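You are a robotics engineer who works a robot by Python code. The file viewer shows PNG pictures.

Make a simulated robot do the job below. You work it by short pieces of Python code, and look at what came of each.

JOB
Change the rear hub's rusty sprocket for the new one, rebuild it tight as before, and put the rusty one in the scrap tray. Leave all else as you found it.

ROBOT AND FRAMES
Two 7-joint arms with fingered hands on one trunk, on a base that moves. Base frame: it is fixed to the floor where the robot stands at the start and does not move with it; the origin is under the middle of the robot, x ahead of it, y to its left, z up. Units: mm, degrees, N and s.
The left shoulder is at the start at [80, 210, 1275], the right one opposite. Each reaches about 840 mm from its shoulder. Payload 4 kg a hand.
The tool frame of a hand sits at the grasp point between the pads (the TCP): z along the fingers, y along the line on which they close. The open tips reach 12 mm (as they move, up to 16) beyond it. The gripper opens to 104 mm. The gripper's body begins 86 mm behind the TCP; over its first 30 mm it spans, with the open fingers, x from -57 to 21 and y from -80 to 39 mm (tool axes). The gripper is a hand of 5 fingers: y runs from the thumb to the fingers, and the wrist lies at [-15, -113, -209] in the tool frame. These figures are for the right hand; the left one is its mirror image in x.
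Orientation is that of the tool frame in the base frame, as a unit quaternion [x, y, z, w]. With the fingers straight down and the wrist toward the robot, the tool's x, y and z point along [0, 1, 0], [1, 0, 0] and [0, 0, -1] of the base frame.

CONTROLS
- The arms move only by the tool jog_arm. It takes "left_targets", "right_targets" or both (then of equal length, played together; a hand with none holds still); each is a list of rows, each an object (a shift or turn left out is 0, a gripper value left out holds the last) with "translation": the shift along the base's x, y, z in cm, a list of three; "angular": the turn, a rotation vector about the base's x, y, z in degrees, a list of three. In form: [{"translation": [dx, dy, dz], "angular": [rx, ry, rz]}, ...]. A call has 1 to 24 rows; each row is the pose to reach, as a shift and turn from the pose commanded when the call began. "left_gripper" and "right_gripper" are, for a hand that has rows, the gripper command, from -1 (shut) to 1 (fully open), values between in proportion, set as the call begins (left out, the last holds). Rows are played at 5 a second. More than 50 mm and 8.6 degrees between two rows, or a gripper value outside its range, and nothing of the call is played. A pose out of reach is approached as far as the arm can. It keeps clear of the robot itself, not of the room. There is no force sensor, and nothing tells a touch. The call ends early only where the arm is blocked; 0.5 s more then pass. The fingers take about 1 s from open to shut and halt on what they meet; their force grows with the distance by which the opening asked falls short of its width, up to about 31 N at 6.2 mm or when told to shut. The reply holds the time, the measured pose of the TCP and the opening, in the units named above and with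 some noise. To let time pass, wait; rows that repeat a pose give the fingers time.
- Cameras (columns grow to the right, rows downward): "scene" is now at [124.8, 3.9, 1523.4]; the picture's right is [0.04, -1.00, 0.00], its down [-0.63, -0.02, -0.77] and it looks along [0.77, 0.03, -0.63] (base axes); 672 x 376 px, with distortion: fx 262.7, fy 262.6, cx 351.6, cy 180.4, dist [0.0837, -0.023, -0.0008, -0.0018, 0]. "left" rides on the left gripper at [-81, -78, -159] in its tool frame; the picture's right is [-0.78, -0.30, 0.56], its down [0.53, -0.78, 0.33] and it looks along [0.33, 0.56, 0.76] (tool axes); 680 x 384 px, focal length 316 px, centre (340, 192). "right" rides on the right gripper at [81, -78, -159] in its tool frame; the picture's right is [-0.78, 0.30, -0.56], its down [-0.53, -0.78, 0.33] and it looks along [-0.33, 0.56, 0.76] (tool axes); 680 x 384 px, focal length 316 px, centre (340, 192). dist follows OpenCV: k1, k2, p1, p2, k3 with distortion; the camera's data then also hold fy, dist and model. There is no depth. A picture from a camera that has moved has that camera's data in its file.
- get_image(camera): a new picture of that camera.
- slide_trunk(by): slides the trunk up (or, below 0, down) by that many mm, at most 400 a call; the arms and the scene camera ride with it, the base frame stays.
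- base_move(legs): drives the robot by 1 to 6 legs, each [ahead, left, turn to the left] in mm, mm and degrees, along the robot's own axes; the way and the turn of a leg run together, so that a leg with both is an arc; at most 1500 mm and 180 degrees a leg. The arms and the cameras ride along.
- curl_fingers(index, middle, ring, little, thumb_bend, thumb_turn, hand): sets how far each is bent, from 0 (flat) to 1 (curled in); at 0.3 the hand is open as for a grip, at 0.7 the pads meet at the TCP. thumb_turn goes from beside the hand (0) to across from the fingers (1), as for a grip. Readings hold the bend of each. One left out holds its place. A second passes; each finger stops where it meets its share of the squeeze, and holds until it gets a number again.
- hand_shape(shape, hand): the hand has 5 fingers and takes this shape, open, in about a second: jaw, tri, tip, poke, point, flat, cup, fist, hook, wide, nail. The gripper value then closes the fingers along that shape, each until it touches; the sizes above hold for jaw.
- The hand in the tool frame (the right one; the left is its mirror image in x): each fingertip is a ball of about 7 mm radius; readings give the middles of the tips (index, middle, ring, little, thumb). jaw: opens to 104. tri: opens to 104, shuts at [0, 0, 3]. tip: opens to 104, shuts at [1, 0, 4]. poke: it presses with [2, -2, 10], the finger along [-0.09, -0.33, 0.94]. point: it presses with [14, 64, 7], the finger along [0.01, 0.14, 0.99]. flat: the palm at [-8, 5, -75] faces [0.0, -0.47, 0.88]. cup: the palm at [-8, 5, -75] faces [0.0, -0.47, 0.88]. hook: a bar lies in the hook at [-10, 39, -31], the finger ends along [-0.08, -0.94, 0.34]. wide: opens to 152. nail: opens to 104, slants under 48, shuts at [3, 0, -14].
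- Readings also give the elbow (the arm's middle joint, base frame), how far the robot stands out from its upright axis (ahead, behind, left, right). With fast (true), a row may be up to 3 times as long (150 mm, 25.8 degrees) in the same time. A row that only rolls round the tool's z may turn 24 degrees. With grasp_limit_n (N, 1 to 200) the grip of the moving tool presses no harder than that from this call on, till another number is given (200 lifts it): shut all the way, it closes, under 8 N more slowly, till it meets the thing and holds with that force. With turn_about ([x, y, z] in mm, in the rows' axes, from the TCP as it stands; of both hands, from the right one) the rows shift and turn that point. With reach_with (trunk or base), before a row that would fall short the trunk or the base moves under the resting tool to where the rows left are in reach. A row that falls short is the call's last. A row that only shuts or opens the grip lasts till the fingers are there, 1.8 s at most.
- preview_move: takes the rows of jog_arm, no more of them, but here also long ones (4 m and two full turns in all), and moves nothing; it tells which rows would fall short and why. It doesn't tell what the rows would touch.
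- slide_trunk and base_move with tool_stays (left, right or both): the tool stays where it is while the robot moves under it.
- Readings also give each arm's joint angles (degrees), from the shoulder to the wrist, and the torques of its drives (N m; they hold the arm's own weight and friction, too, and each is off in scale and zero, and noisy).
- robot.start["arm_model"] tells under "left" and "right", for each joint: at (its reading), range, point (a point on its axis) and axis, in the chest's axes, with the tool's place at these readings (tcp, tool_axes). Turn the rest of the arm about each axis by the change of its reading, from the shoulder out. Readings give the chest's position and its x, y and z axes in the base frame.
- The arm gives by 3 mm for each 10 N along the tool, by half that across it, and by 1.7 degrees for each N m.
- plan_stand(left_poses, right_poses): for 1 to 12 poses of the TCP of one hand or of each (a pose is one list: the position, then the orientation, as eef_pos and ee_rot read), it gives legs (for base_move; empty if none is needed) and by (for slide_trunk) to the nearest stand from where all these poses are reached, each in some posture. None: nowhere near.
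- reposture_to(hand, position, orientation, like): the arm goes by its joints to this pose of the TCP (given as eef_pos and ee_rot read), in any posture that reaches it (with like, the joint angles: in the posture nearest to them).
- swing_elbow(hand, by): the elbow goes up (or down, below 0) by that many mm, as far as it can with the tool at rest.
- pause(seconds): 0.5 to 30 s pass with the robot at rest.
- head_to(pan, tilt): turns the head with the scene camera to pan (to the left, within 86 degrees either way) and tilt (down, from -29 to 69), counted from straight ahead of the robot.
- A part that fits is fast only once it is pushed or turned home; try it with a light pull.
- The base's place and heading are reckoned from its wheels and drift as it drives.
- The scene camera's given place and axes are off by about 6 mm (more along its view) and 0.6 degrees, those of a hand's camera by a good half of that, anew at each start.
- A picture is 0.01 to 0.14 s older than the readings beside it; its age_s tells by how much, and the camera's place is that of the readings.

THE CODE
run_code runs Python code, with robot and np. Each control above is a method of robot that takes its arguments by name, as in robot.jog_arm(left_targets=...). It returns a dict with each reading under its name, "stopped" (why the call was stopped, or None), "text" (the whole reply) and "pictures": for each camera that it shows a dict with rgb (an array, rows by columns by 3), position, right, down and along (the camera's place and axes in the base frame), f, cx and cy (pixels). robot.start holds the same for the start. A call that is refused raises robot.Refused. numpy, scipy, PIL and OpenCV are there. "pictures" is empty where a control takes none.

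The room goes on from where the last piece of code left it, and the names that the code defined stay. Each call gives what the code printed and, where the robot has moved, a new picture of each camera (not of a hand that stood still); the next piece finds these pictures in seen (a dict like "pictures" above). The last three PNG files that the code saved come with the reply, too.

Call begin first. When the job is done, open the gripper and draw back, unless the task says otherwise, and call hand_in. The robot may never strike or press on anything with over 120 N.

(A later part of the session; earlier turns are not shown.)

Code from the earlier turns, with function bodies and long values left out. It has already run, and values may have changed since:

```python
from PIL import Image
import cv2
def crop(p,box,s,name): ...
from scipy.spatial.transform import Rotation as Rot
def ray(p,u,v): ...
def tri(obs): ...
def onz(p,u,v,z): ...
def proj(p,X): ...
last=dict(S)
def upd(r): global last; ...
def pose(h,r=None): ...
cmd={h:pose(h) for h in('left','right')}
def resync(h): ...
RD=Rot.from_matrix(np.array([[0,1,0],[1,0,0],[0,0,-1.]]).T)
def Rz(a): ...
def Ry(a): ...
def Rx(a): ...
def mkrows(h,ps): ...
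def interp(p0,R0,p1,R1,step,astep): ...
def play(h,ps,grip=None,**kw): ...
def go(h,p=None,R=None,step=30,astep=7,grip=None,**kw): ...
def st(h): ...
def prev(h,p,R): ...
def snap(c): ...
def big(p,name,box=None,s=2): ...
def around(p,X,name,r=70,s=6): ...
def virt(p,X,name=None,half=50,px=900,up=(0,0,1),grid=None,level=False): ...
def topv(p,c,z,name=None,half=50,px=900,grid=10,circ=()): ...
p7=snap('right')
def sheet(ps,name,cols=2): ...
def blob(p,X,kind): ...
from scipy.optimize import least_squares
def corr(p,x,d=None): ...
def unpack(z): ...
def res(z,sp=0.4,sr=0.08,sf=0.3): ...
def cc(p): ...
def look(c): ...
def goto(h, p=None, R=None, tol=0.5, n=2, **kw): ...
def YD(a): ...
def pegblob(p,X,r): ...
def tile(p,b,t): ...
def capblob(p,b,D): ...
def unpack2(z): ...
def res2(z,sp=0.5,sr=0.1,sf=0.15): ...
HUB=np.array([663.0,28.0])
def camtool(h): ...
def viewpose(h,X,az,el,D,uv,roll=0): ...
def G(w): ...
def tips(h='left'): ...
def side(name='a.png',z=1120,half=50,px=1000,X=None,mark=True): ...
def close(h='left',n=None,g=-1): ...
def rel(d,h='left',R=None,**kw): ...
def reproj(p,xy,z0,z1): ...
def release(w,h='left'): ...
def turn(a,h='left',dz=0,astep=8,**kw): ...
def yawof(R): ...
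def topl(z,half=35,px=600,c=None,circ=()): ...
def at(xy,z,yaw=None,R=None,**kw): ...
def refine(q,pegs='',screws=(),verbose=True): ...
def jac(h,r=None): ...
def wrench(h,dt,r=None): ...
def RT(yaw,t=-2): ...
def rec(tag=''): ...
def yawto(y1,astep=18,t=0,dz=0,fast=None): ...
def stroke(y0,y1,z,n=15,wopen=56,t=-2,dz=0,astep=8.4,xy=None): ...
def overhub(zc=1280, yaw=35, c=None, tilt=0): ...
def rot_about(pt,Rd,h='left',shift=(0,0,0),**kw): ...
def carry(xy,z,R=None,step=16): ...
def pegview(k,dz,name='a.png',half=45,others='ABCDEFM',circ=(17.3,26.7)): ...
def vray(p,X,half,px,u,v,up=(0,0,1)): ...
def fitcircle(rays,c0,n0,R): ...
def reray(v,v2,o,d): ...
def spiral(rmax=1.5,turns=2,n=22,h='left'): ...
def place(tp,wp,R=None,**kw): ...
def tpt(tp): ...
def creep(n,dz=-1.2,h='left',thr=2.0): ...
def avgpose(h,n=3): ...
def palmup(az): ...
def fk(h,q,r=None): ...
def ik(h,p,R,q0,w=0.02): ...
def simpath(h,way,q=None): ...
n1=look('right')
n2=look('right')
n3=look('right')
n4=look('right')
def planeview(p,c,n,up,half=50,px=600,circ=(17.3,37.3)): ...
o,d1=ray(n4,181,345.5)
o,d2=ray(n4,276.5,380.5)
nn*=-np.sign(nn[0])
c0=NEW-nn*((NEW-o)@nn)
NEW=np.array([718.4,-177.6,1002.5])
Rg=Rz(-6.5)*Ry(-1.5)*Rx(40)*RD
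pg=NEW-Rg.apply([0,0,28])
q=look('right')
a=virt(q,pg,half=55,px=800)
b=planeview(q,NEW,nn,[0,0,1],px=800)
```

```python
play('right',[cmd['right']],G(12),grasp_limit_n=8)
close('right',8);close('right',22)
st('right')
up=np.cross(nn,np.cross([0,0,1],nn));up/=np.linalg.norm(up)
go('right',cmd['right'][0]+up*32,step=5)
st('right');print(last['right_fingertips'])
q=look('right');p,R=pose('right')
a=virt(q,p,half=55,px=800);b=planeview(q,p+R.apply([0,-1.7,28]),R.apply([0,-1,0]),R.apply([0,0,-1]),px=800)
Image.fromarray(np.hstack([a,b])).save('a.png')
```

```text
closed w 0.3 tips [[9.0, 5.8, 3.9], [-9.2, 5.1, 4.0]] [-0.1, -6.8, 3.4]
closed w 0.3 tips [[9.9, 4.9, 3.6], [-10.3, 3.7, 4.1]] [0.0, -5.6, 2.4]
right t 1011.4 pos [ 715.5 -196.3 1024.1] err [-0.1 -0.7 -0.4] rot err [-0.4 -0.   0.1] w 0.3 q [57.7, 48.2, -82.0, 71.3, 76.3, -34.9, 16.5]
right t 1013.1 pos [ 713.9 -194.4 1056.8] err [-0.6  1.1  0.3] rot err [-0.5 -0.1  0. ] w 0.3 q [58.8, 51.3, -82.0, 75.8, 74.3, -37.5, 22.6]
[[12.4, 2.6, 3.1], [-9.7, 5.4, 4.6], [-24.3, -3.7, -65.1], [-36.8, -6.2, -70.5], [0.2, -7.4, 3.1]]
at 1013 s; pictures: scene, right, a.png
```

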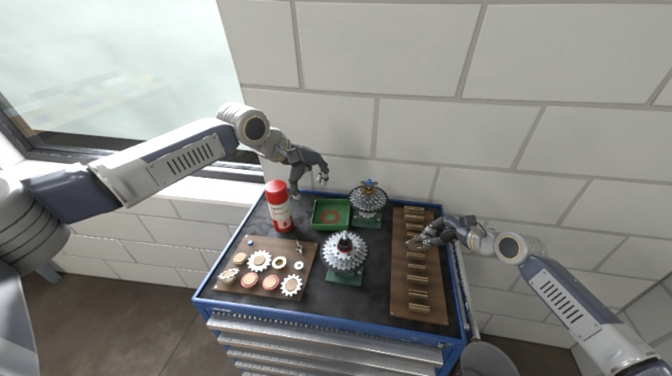

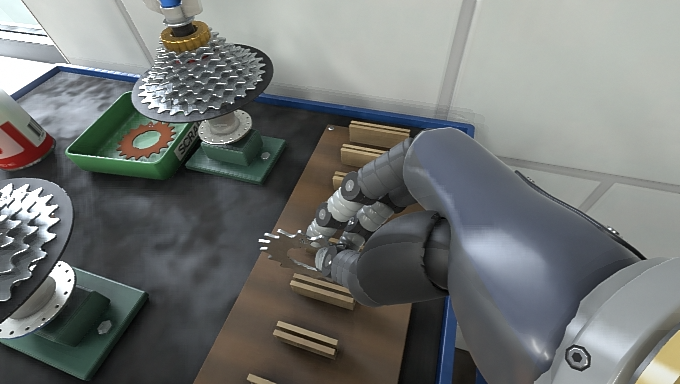

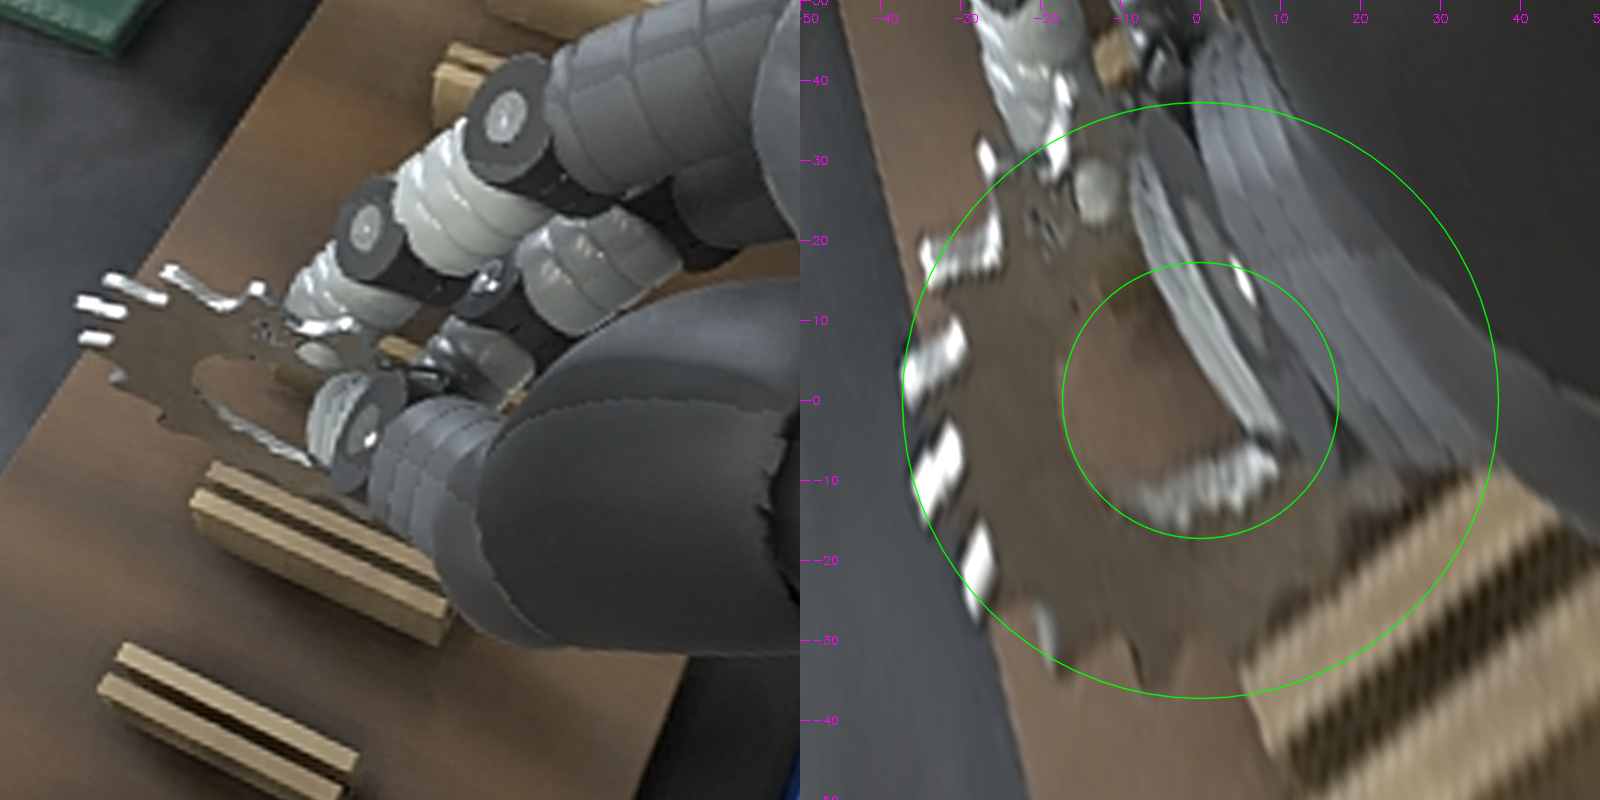

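```python
ims=[]
for i in range(3):
    upd(robot.pause(seconds=1.5));print(last['right_fingertips'],last['right_bend'])
    q=look('right');p,R=pose('right');ims.append(virt(q,p+R.apply([0,0,20]),half=45,px=600))
Image.fromarray(np.hstack(ims)).save('a.png')
```

```text
[[3.6, 3.9, 2.9], [-7.4, 5.2, 4.3], [-24.3, -3.7, -65.1], [-36.8, -6.2, -70.5], [-1.4, -6.1, 2.2]] [0.71, 0.71, 1.0, 1.0, 0.7, 1.0]
[[11.0, 3.5, 3.1], [-9.9, 5.3, 3.3], [-24.3, -3.7, -65.1], [-36.8, -6.2, -70.5], [0.2, -6.9, 3.4]] [0.7, 0.7, 1.0, 1.0, 0.71, 1.0]
[[9.7, 3.3, 4.5], [-8.4, 4.8, 4.2], [-24.3, -3.7, -65.1], [-36.8, -6.2, -70.5], [0.2, -6.9, 3.4]] [0.7, 0.71, 1.0, 1.0, 0.71, 1.0]
at 1018 s; pictures: scene, a.png
```

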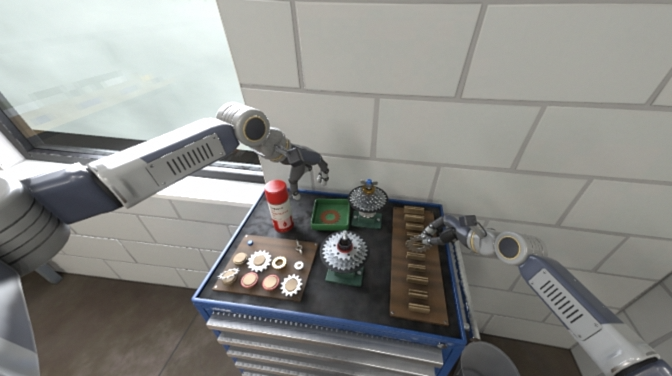

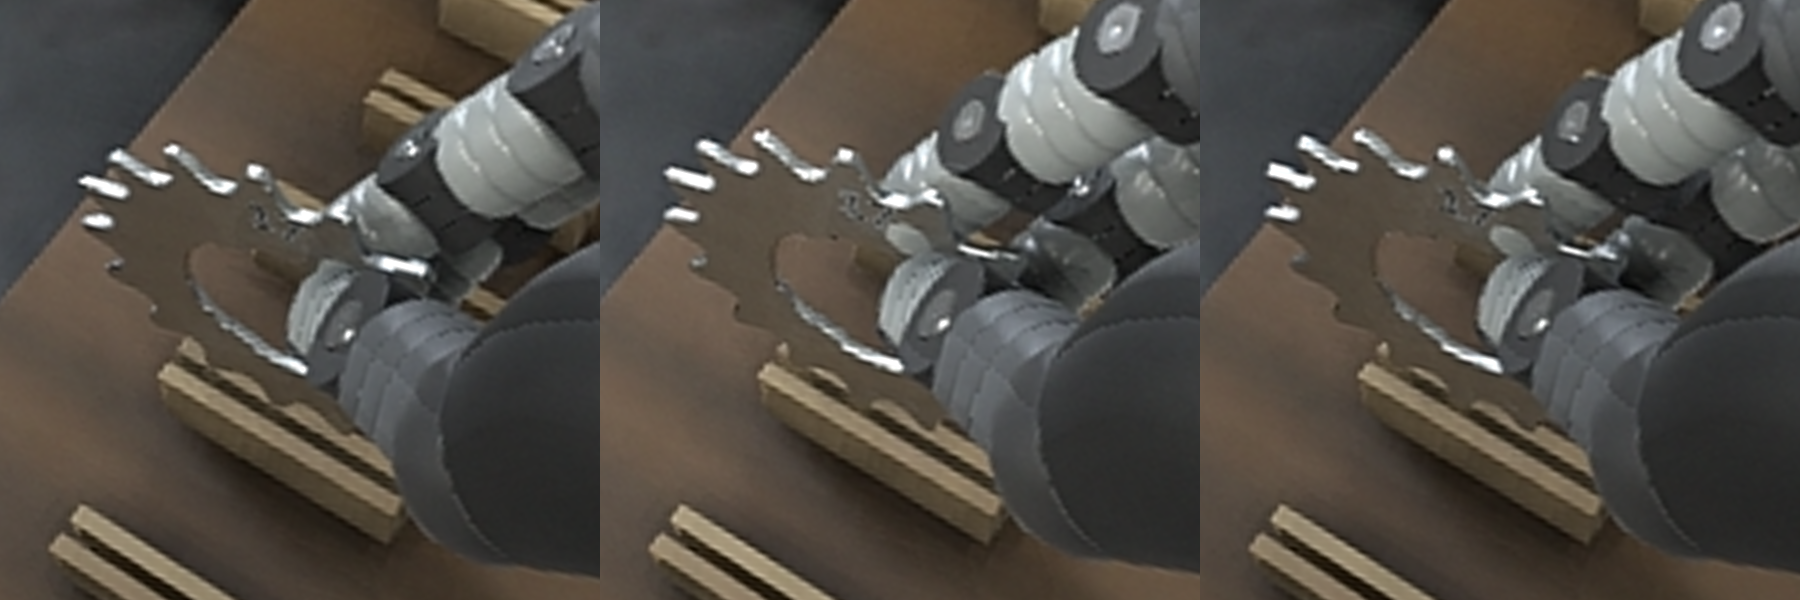

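```python
play('right',[cmd['right']]*2,-1,grasp_limit_n=8)
ims=[]
for i in range(3):
    upd(robot.pause(seconds=1.0));print(last['right_fingertips'],last['right_bend'])
    q=look('right');p,R=pose('right');ims.append(virt(q,p+R.apply([0,0,20]),half=45,px=600))
Image.fromarray(np.hstack(ims)).save('a.png')
```

```text
[[7.9, 6.0, 3.5], [-9.2, 4.9, 3.6], [-25.6, -3.9, -66.2], [-36.8, -6.2, -70.5], [1.3, -7.2, 3.2]] [0.7, 0.71, 1.0, 1.0, 0.7, 1.0]
[[7.9, 6.0, 3.5], [-7.5, 4.4, 4.0], [-25.6, -3.9, -66.2], [-36.8, -6.2, -70.5], [1.3, -7.2, 3.2]] [0.7, 0.7, 1.0, 1.0, 0.7, 1.0]
[[7.9, 6.0, 3.5], [-7.5, 4.4, 4.0], [-25.6, -3.9, -66.2], [-36.8, -6.2, -70.5], [1.3, -7.2, 3.2]] [0.7, 0.7, 1.0, 1.0, 0.7, 1.0]
at 1021 s; pictures: scene, a.png
```

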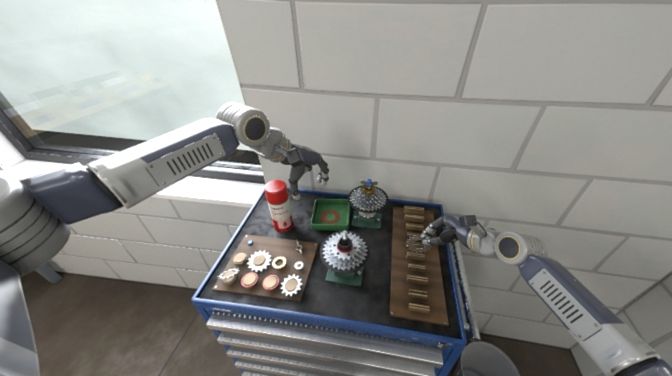

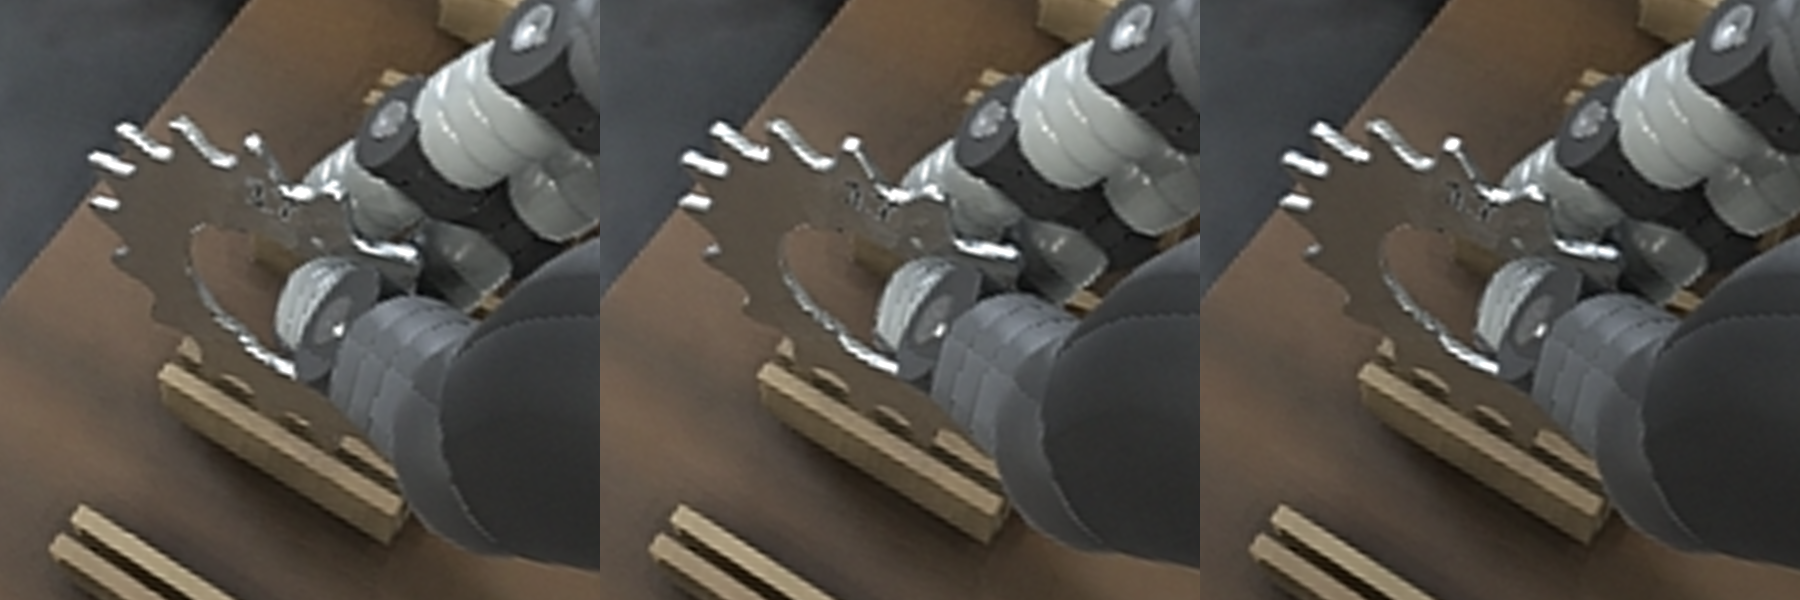

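```python
def fitteeth(rays,ks,N,Rr,c0,R0):
    # plate frame: z normal (number side), tooth k at angle 360k/N
    def un(z): return z[:3],Rot.from_rotvec(z[3:])*R0
    def f(z):
        c,R=un(z);o=[]
        for (oo,d),k in zip(rays,ks):
            a=2*np.pi*k/N;P=c+R.apply([Rr*np.cos(a),Rr*np.sin(a),0]);v=P-oo;o+=list(v-d*(v@d))
        return o
    s=least_squares(f,np.r_[c0,0,0,0]);c,R=un(s.x);print('rms',np.sqrt((s.fun**2).mean()*3).round(2));return c,R
X=p+R.apply([0,0,20])
pts=[(145,300),(110,249),(85,201),(89,155),(118,126),(176,123),(252,143),(335,190),(415,252)]
rays=[vray(q,X,45,600,u,v) for u,v in pts]
ks=[6,5,4,3,2,1,0,-1,-2]
n0=R.apply([0,-1,0]);x0=R.apply(Ry(-40).apply([0,0,-1]));R0=Rot.from_matrix(np.stack([x0,np.cross(n0,x0),n0],1))
c,Rp=fitteeth(rays,ks,17,37,p+R.apply([0,0,28]),R0)
print('centre in tool',R.inv().apply(c-p),'normal',R.inv().apply(Rp.apply([0,0,1])),'tooth0',R.inv().apply(Rp.apply([1,0,0])))
for t in np.array(last['right_fingertips'])[[0,1,4]]:
    w=Rp.inv().apply(p+R.apply(t)-c);print(w.round(1),np.hypot(*w[:2]).round(1))
Image.fromarray(planeview(q,c,Rp.apply([0,0,1]),Rp.apply([1,0,0]),px=800)).save('a.png')
```

```text
rms 0.33
centre in tool [-2.24  3.79 34.  ] normal [ 0.03 -1.   -0.09] tooth0 [ 0.73  0.08 -0.68]
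[ 28.4 -15.2   0.9] 32.2
[ 16.7 -25.4   2. ] 30.4
[ 22.7 -19.4  13.8] 29.8
at 1021 s; pictures: a.png
```

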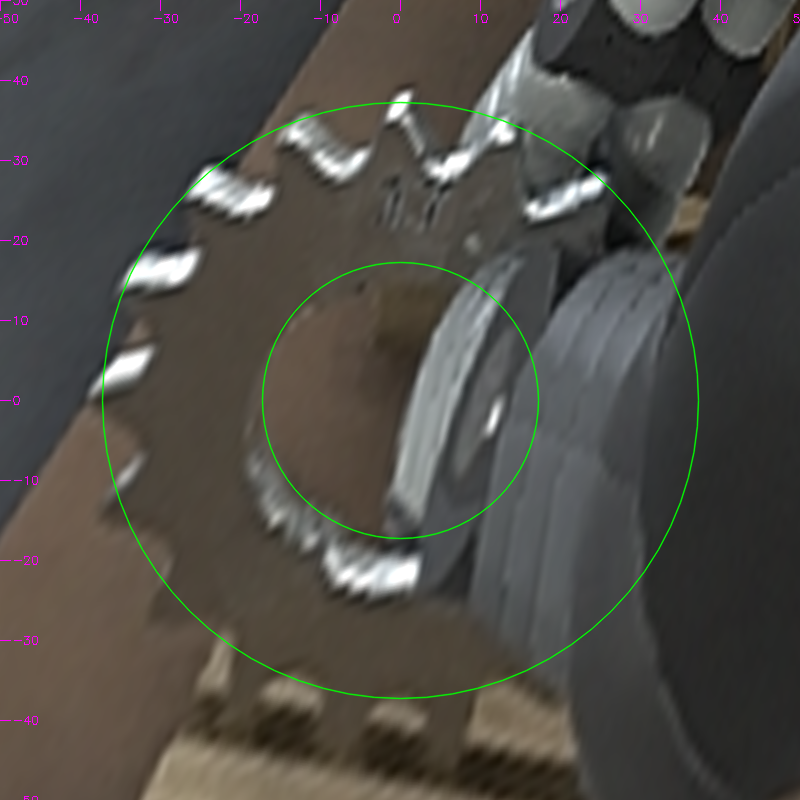

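```python
go('right',cmd['right'][0]+[0,0,70],step=12)
RU=palmup(80)
go('right',np.array([675,-110,1170.]),RU,step=12,astep=4)
st('right');print(last['right_fingertips'],last['right_elbow'])
q=look('right');p,R=pose('right');l=look('left')
a=virt(q,p+R.apply([0,0,20]),half=45,px=700);b=virt(l,p+R.apply([0,0,28]),half=60,px=700)
Image.fromarray(np.hstack([a,b])).save('a.png')
```

```text
right t 1029.1 pos [ 675.2 -109.4 1170.5] err [0.2 0.6 0.5] rot err [ 0.1 -0.   0.3] w 0.3 q [48.3, 58.5, -69.4, 72.8, 101.8, -74.4, 112.1]
[[7.9, 6.0, 3.5], [-7.5, 4.4, 4.0], [-25.6, -3.9, -66.2], [-36.8, -6.2, -70.5], [0.0, -7.8, 1.3]] [341.1, -411.2, 1232.9]
at 1029 s; pictures: scene, right, a.png
```

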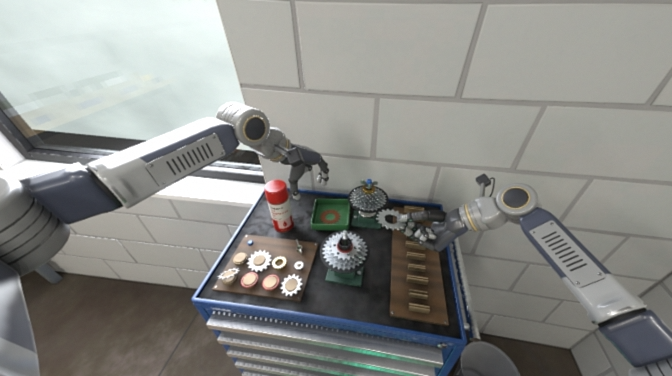

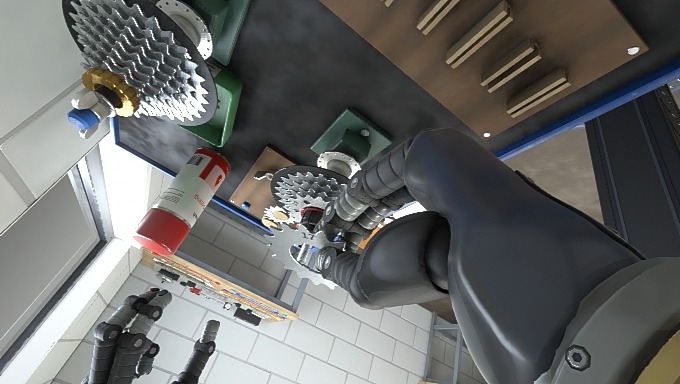

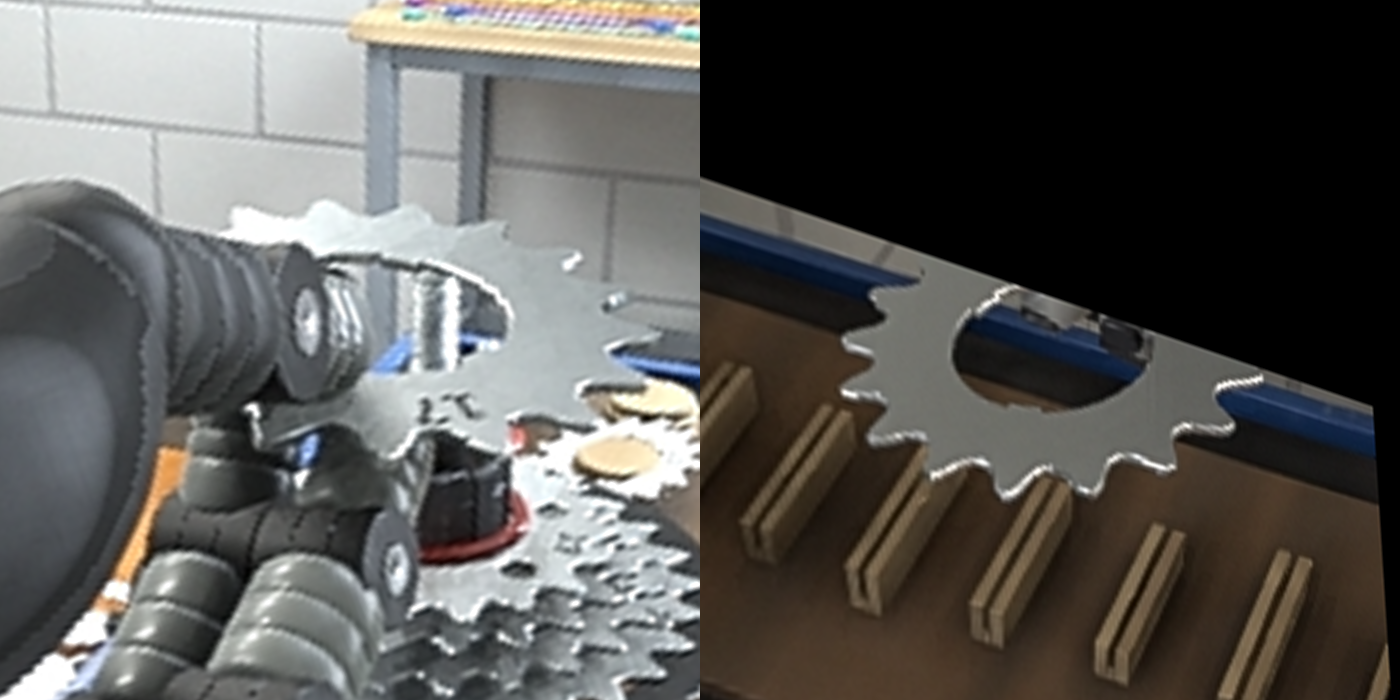

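```python
go('left',np.array([700,90,1250.]),YD(-25),step=25,grip=G(66))
go('right',np.array([*HUB,1170])-RU.apply([0,0,29]),RU,step=12)
go('left',np.array([675,50,1235.]),YD(-20),step=25)
st('right');st('left');print(last['right_fingertips'])
q=look('right');p,R=pose('right');l=look('left');X=p+R.apply([0,0,28])
a=virt(q,X,half=50,px=900);b=virt(l,X,half=50,px=900)
Image.fromarray(np.hstack([a,b])).save('a.png')
```

```text
right t 1033.5 pos [ 656.9   -1.  1169.5] err [-1.1 -0.4 -0.5] rot err [ 0.1 -0.2  0.4] w 0.3 q [39.4, 57.0, -73.7, 81.0, 94.9, -62.7, 126.3]
left t 1033.5 pos [ 675.5   48.2 1234.9] err [ 0.5 -1.8 -0.1] rot err [ 0.   0.  -0.1] w 65.7 q [29.1, 103.9, -94.2, 89.0, 77.5, -58.5, 47.4]
[[7.9, 6.0, 3.5], [-7.5, 4.4, 4.0], [-25.6, -3.9, -66.2], [-36.8, -6.2, -70.5], [0.0, -7.8, 1.3]]
at 1033 s; pictures: scene, right, left, a.png
```

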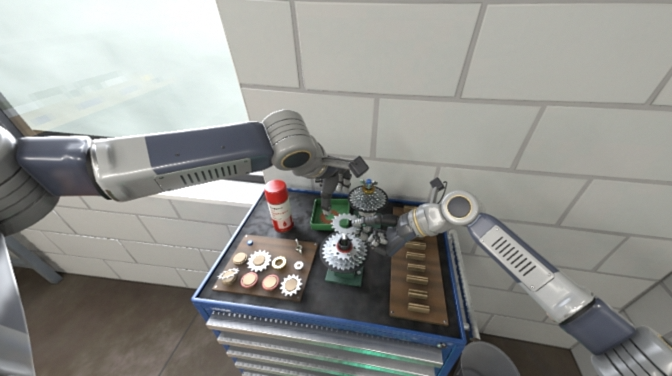

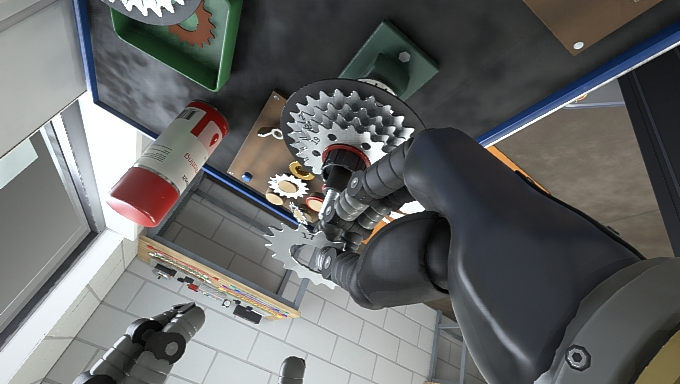

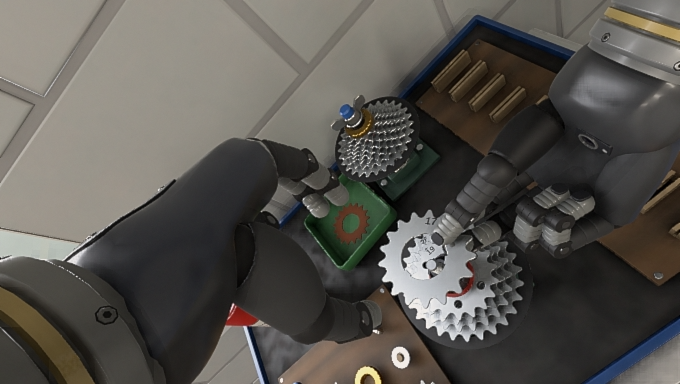

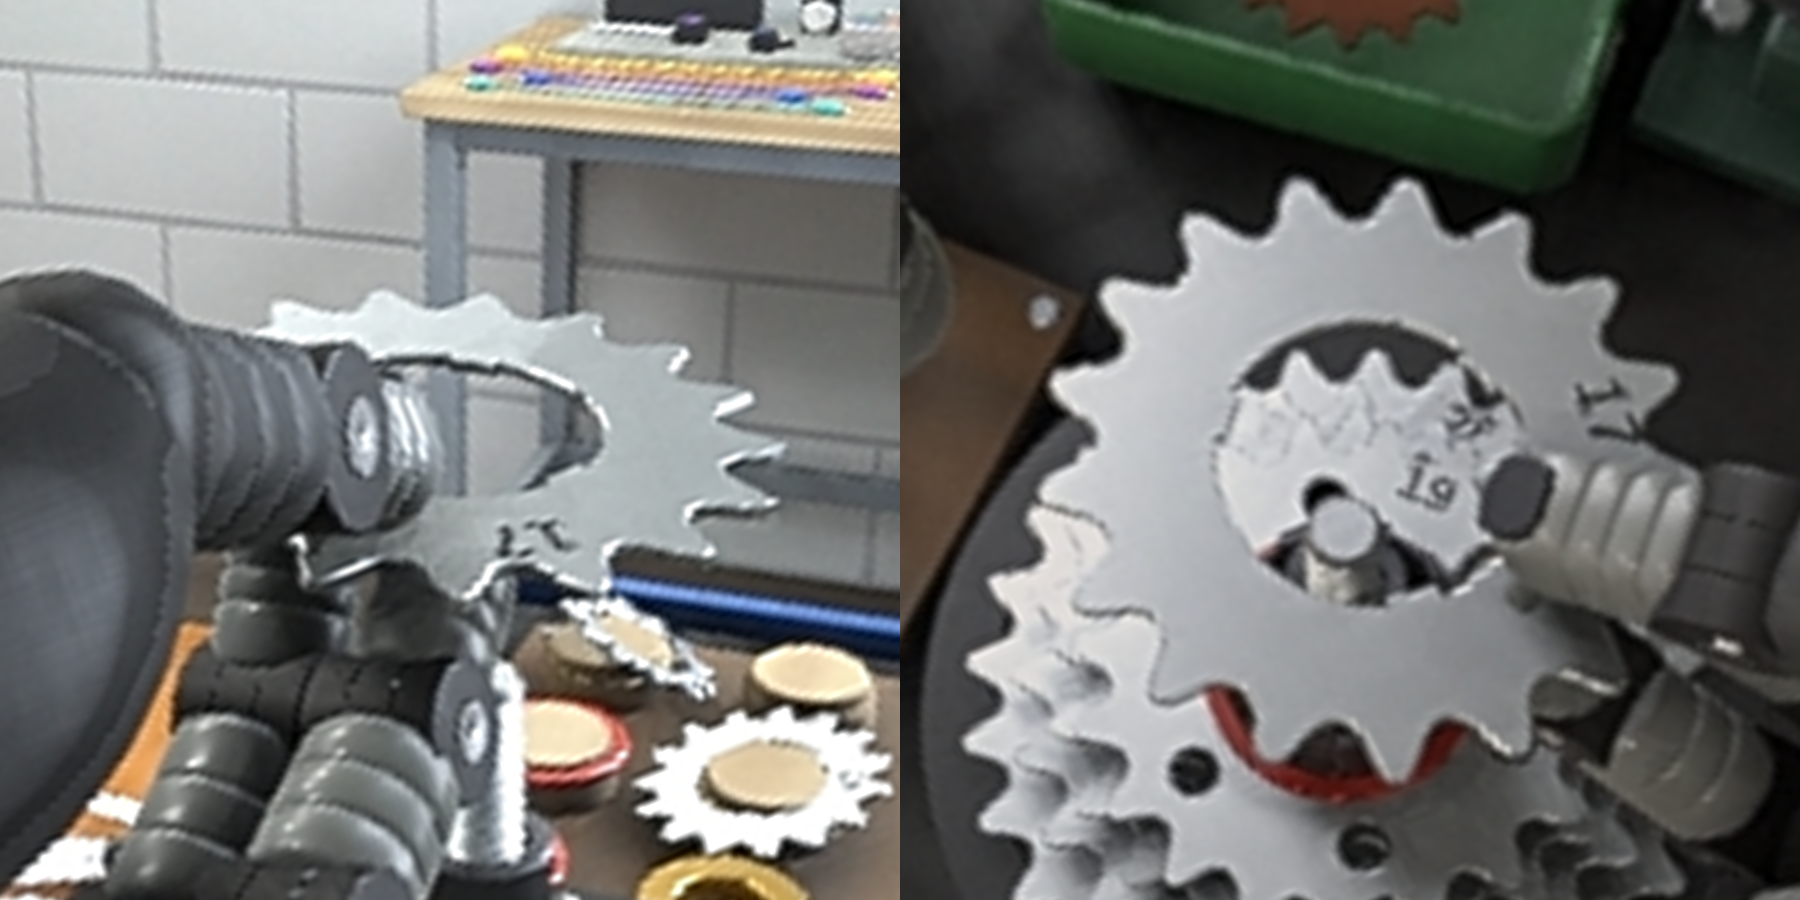

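```python
pl=[(1676,378),(1614,285),(1520,212),(1410,178),(1295,179),(1189,215),(1103,289),(1052,384),(1042,497),(1075,603),(1153,690),(1268,757),(1395,778),(1518,748),(1620,675)]
rl=[vray(l,X,50,900,u-900,v) for u,v in pl];kl=list(range(15))
pr=[(305,572),(465,590),(605,578),(712,546),(772,498),(785,446),(750,396),(685,350),(595,315),(490,294),(383,291),(280,300)]
rr=[vray(q,X,50,900,u,v) for u,v in pr];kr=list(range(-2,10))
def show(c,Rp):
    n=Rp.apply([0,0,1]);t=Rp.apply([1,0,0]);print('c',c.round(1),'tilt %.1f downhill az %.0f tooth0 az %.1f'%(np.degrees(np.arccos(n[2])),np.degrees(np.arctan2(n[1],n[0])),np.degrees(np.arctan2(t[1],t[0]))))
for r_,k_ in ((rl,kl),(rr,kr),(rl+rr,kl+kr)):
    c,Rp=fitteeth(r_,k_,17,37.3,X,Rz(-55));show(c,Rp)
print('centre in tool',R.inv().apply(c-p),'normal',R.inv().apply(Rp.apply([0,0,1])))
for t in np.array(last['right_fingertips'])[[0,1,4]]:
    w=Rp.inv().apply(p+R.apply(t)-c);print(w.round(1),np.hypot(*w[:2]).round(1))
Image.fromarray(np.hstack([planeview(z,c,Rp.apply([0,0,1]),Rp.apply([1,0,0]),px=800) for z in (q,l)])).save('a.png')
```

```text
rms 0.44
c [ 662.9   24.3 1166.2] tilt 5.3 downhill az -37 tooth0 az -53.0
rms 0.39
c [ 661.4   25.2 1174. ] tilt 5.7 downhill az -34 tooth0 az -53.1
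rms 1.31
c [ 660.8   23.6 1174. ] tilt 6.0 downhill az -29 tooth0 az -52.9
centre in tool [-0.28 -4.49 24.94] normal [ 0.1  -0.99 -0.03]
[21.6 -9.6 -8.9] 23.6
[  9.9 -19.8  -8.9] 22.2
[ 16.  -17.2   4.1] 23.5
at 1033 s; pictures: a.png
```

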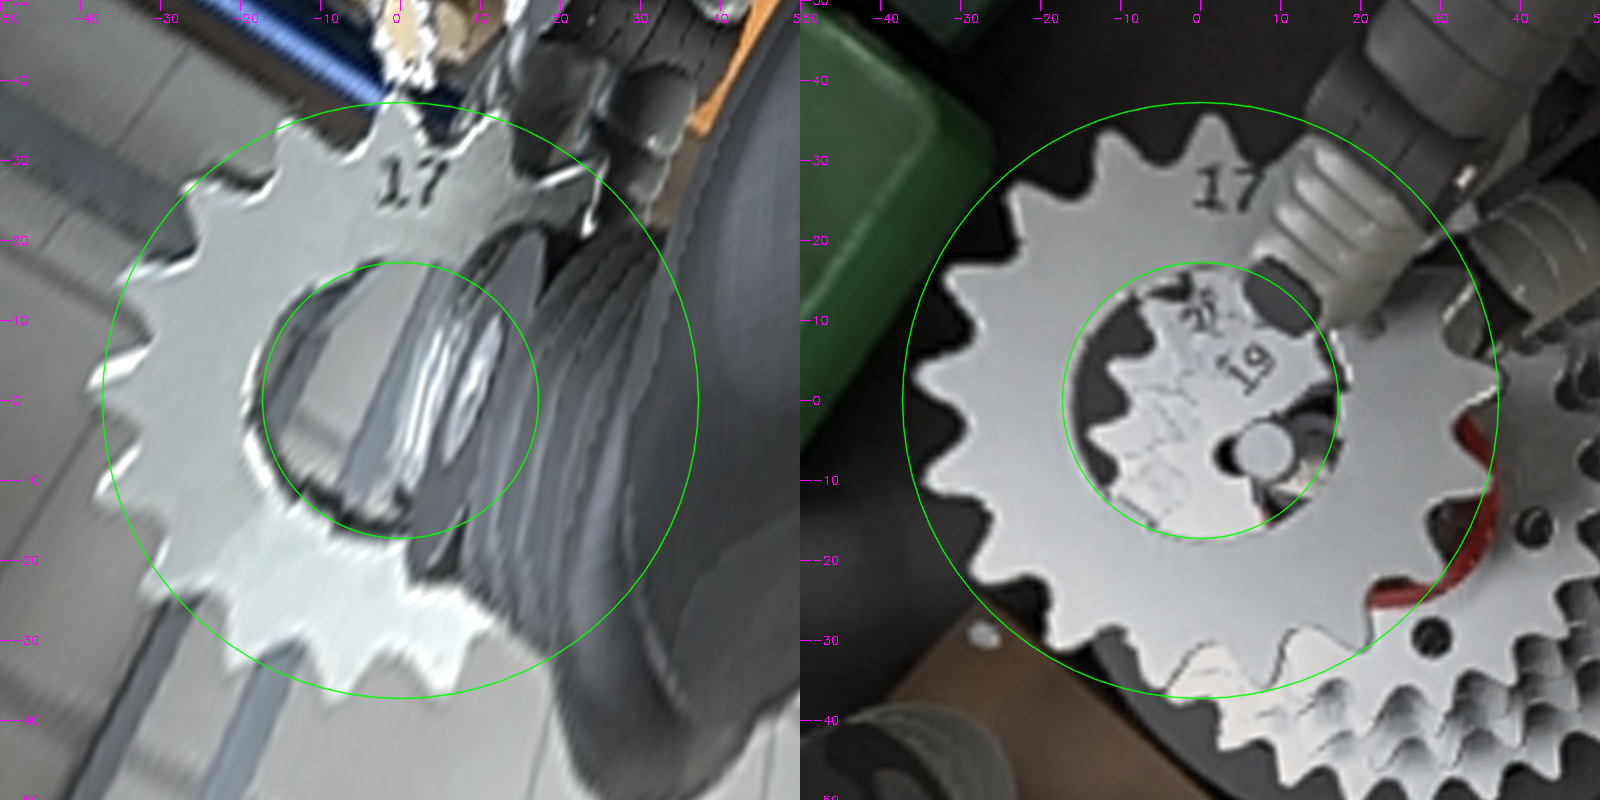

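```python
cN=np.array([661.3,24.3,1173.]);nN=Rp.apply([0,0,1])
CT=R.inv().apply(cN-p);NT=R.inv().apply(nN);print(CT,NT)
Rl=Rot.align_vectors([[0,0,1]],[nN])[0]*cmd['right'][1]
def rplace(w,R_=None,**kw):
    R_=cmd['right'][1] if R_ is None else R_
    return go('right',np.array(w,float)-R_.apply(CT)+OFFR,R_,**kw)
OFFR=np.array([0.5,0,0.3])
u80=np.array([np.cos(np.radians(80)),np.sin(np.radians(80)),0])
rplace(np.array([*HUB,1165])-3*u80,Rl,step=8,astep=3)
rplace(np.array([*HUB,1128])-3*u80,Rl,step=7)
go('left',np.array([662,22,1165.]),YD(-17.5),step=15)
st('right');st('left');print(last['right_fingertips'])
def both(half=50):
    q=look('right');p,R=pose('right');l=look('left');X=p+R.apply(CT)
    a=virt(q,X,half=half,px=900);b=virt(l,X,half=half,px=900)
    for im,pc in ((a,q),):
        o=pc['position'];aa=X-o;D=np.linalg.norm(aa);aa/=D;r=np.cross(aa,[0,0,1]);r/=np.linalg.norm(r);d=np.cross(aa,r)
        for t in tips('left'):
            k=D/((t-o)@aa);s=(t-o)*k+o-X
            cv2.circle(im,(int(450+s@r*450/half),int(450+s@d*450/half)),int(7*k*450/half),(0,255,0),1,cv2.LINE_AA)
    Image.fromarray(np.hstack([a,b])).save('a.png');print('X',X.round(1));return q,l,X
q,l,X=both()
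```

```text
[ 0.14 -3.46 25.69] [ 0.1  -0.99 -0.03]
right t 1037.4 pos [ 659.     0.6 1126.2] err [0.3 1.  0.5] rot err [-0.1  0.1  0.6] w 0.3 q [40.3, 53.1, -77.5, 80.0, 89.6, -57.3, 120.5]
left t 1037.4 pos [ 662.2   21.1 1164.4] err [ 0.2 -0.9 -0.6] rot err [-0.1  0.1  0.1] w 65.7 q [23.3, 97.1, -101.5, 90.6, 64.4, -56.7, 61.5]
[[7.9, 6.0, 3.5], [-7.5, 4.4, 4.0], [-25.6, -3.9, -66.2], [-36.8, -6.2, -70.5], [0.0, -7.8, 1.3]]
X [ 663.1   26.1 1128.8]
at 1037 s; pictures: scene, right, left, a.png
```

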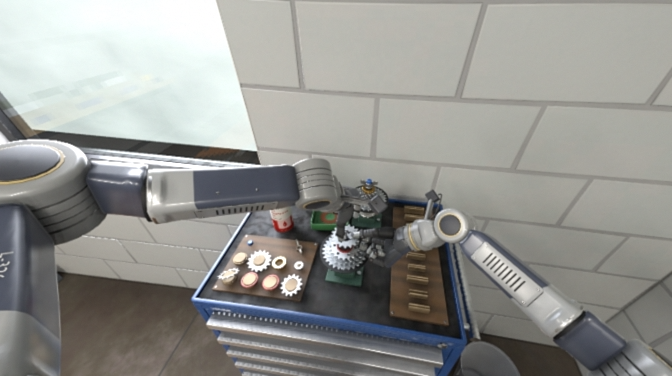

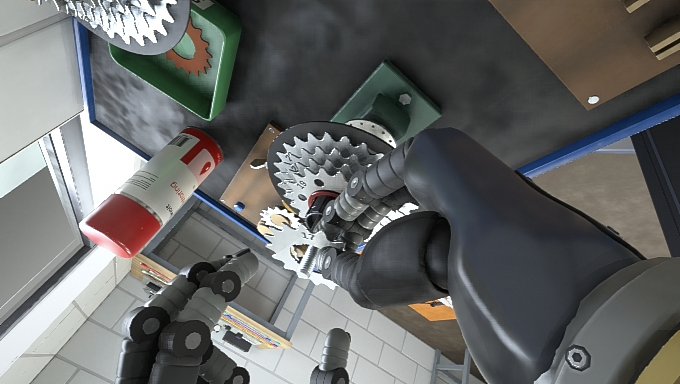

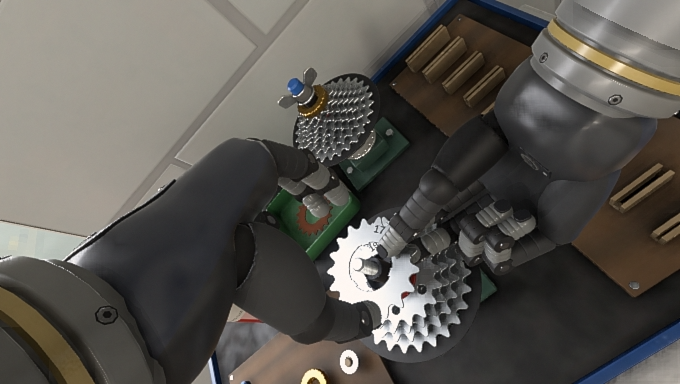

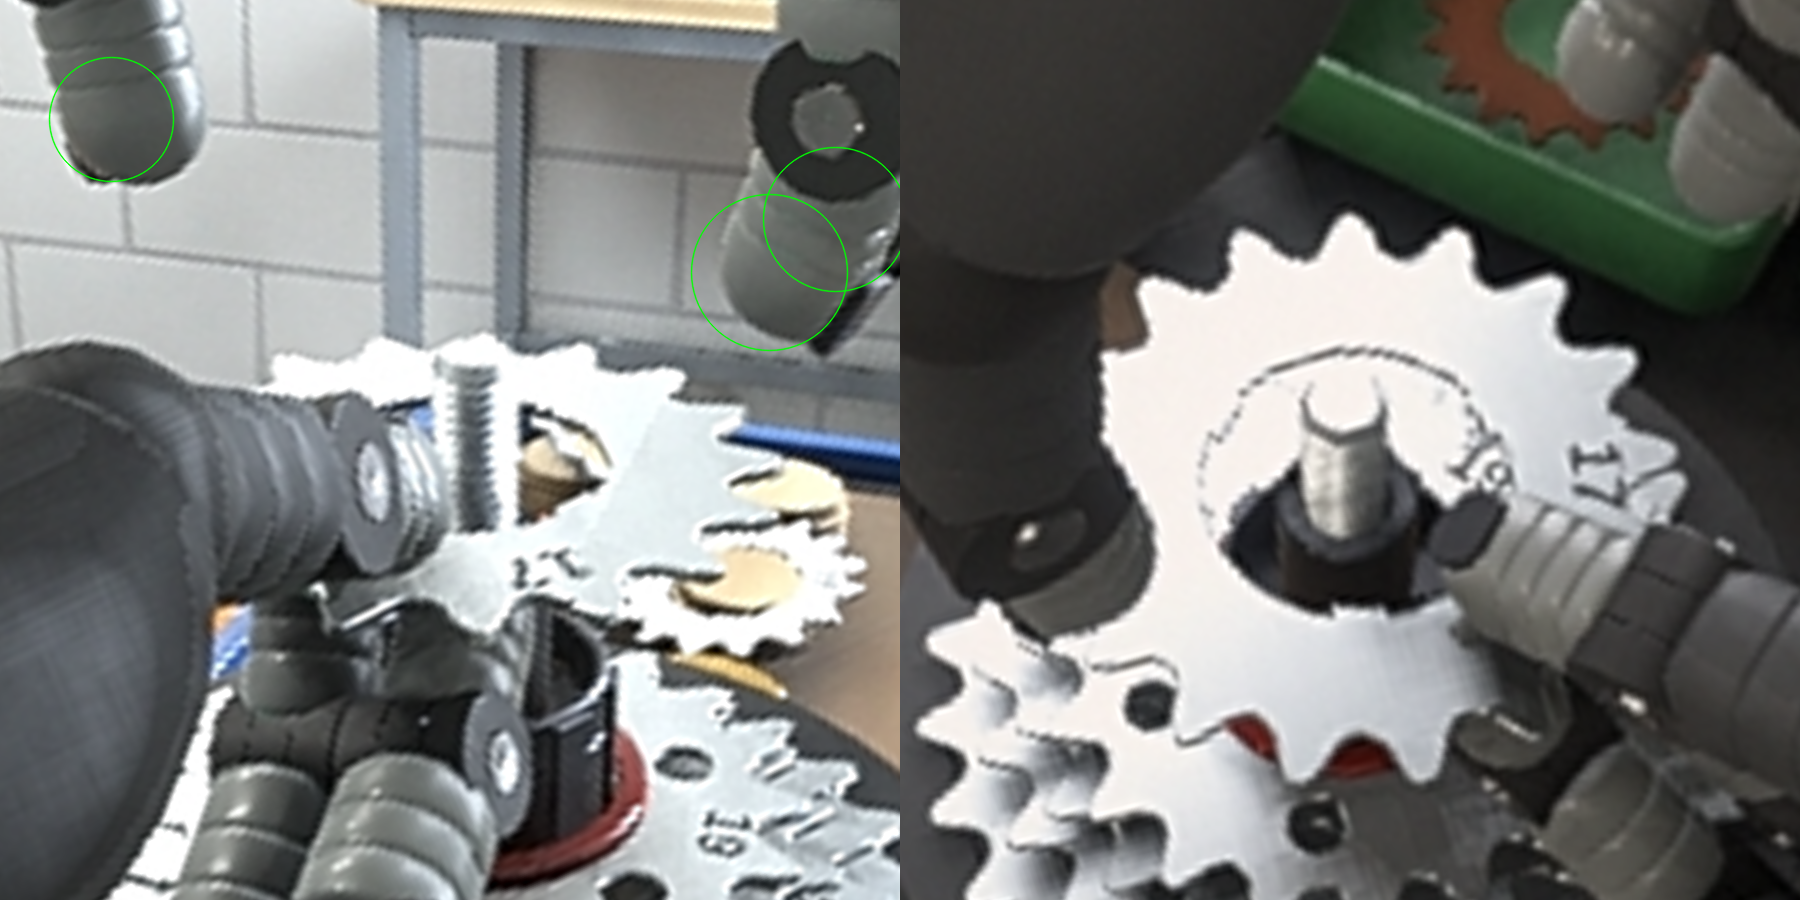

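```python
rplace(np.array([*HUB,1122])-10.3*u80-[0.3,0.5,0.5],step=4)
go('left',np.array([661.5,18.5,1142.]),YD(-17.5),step=10)
st('right');st('left');print(last['right_fingertips'])
q,l,X=both()
Image.fromarray(np.hstack([topv(l,X[:2],X[2],half=45,px=810,circ=(17.3,37.3)),topv(l,HUB,1116.5,half=45,px=810,circ=(8.3,))])).save('b.png')
```

```text
right t 1039.2 pos [ 656.7   -6.3 1119.2] err [-0.4  1.8 -0. ] rot err [0.  0.2 0.5] w 0.3 q [41.5, 51.8, -77.8, 79.4, 89.7, -57.6, 118.4]
left t 1039.2 pos [ 661.7   16.2 1144.4] err [ 0.2 -2.3  2.4] rot err [-0.   0.3  0.1] w 65.7 q [22.1, 94.4, -104.0, 90.0, 60.7, -55.0, 64.1]
[[7.9, 6.0, 3.5], [-7.5, 4.4, 4.0], [-25.6, -3.9, -66.2], [-36.8, -6.2, -70.5], [0.0, -7.8, 1.3]]
X [ 660.8   19.2 1121.8]
at 1039 s; pictures: scene, right, left, a.png, b.png
```

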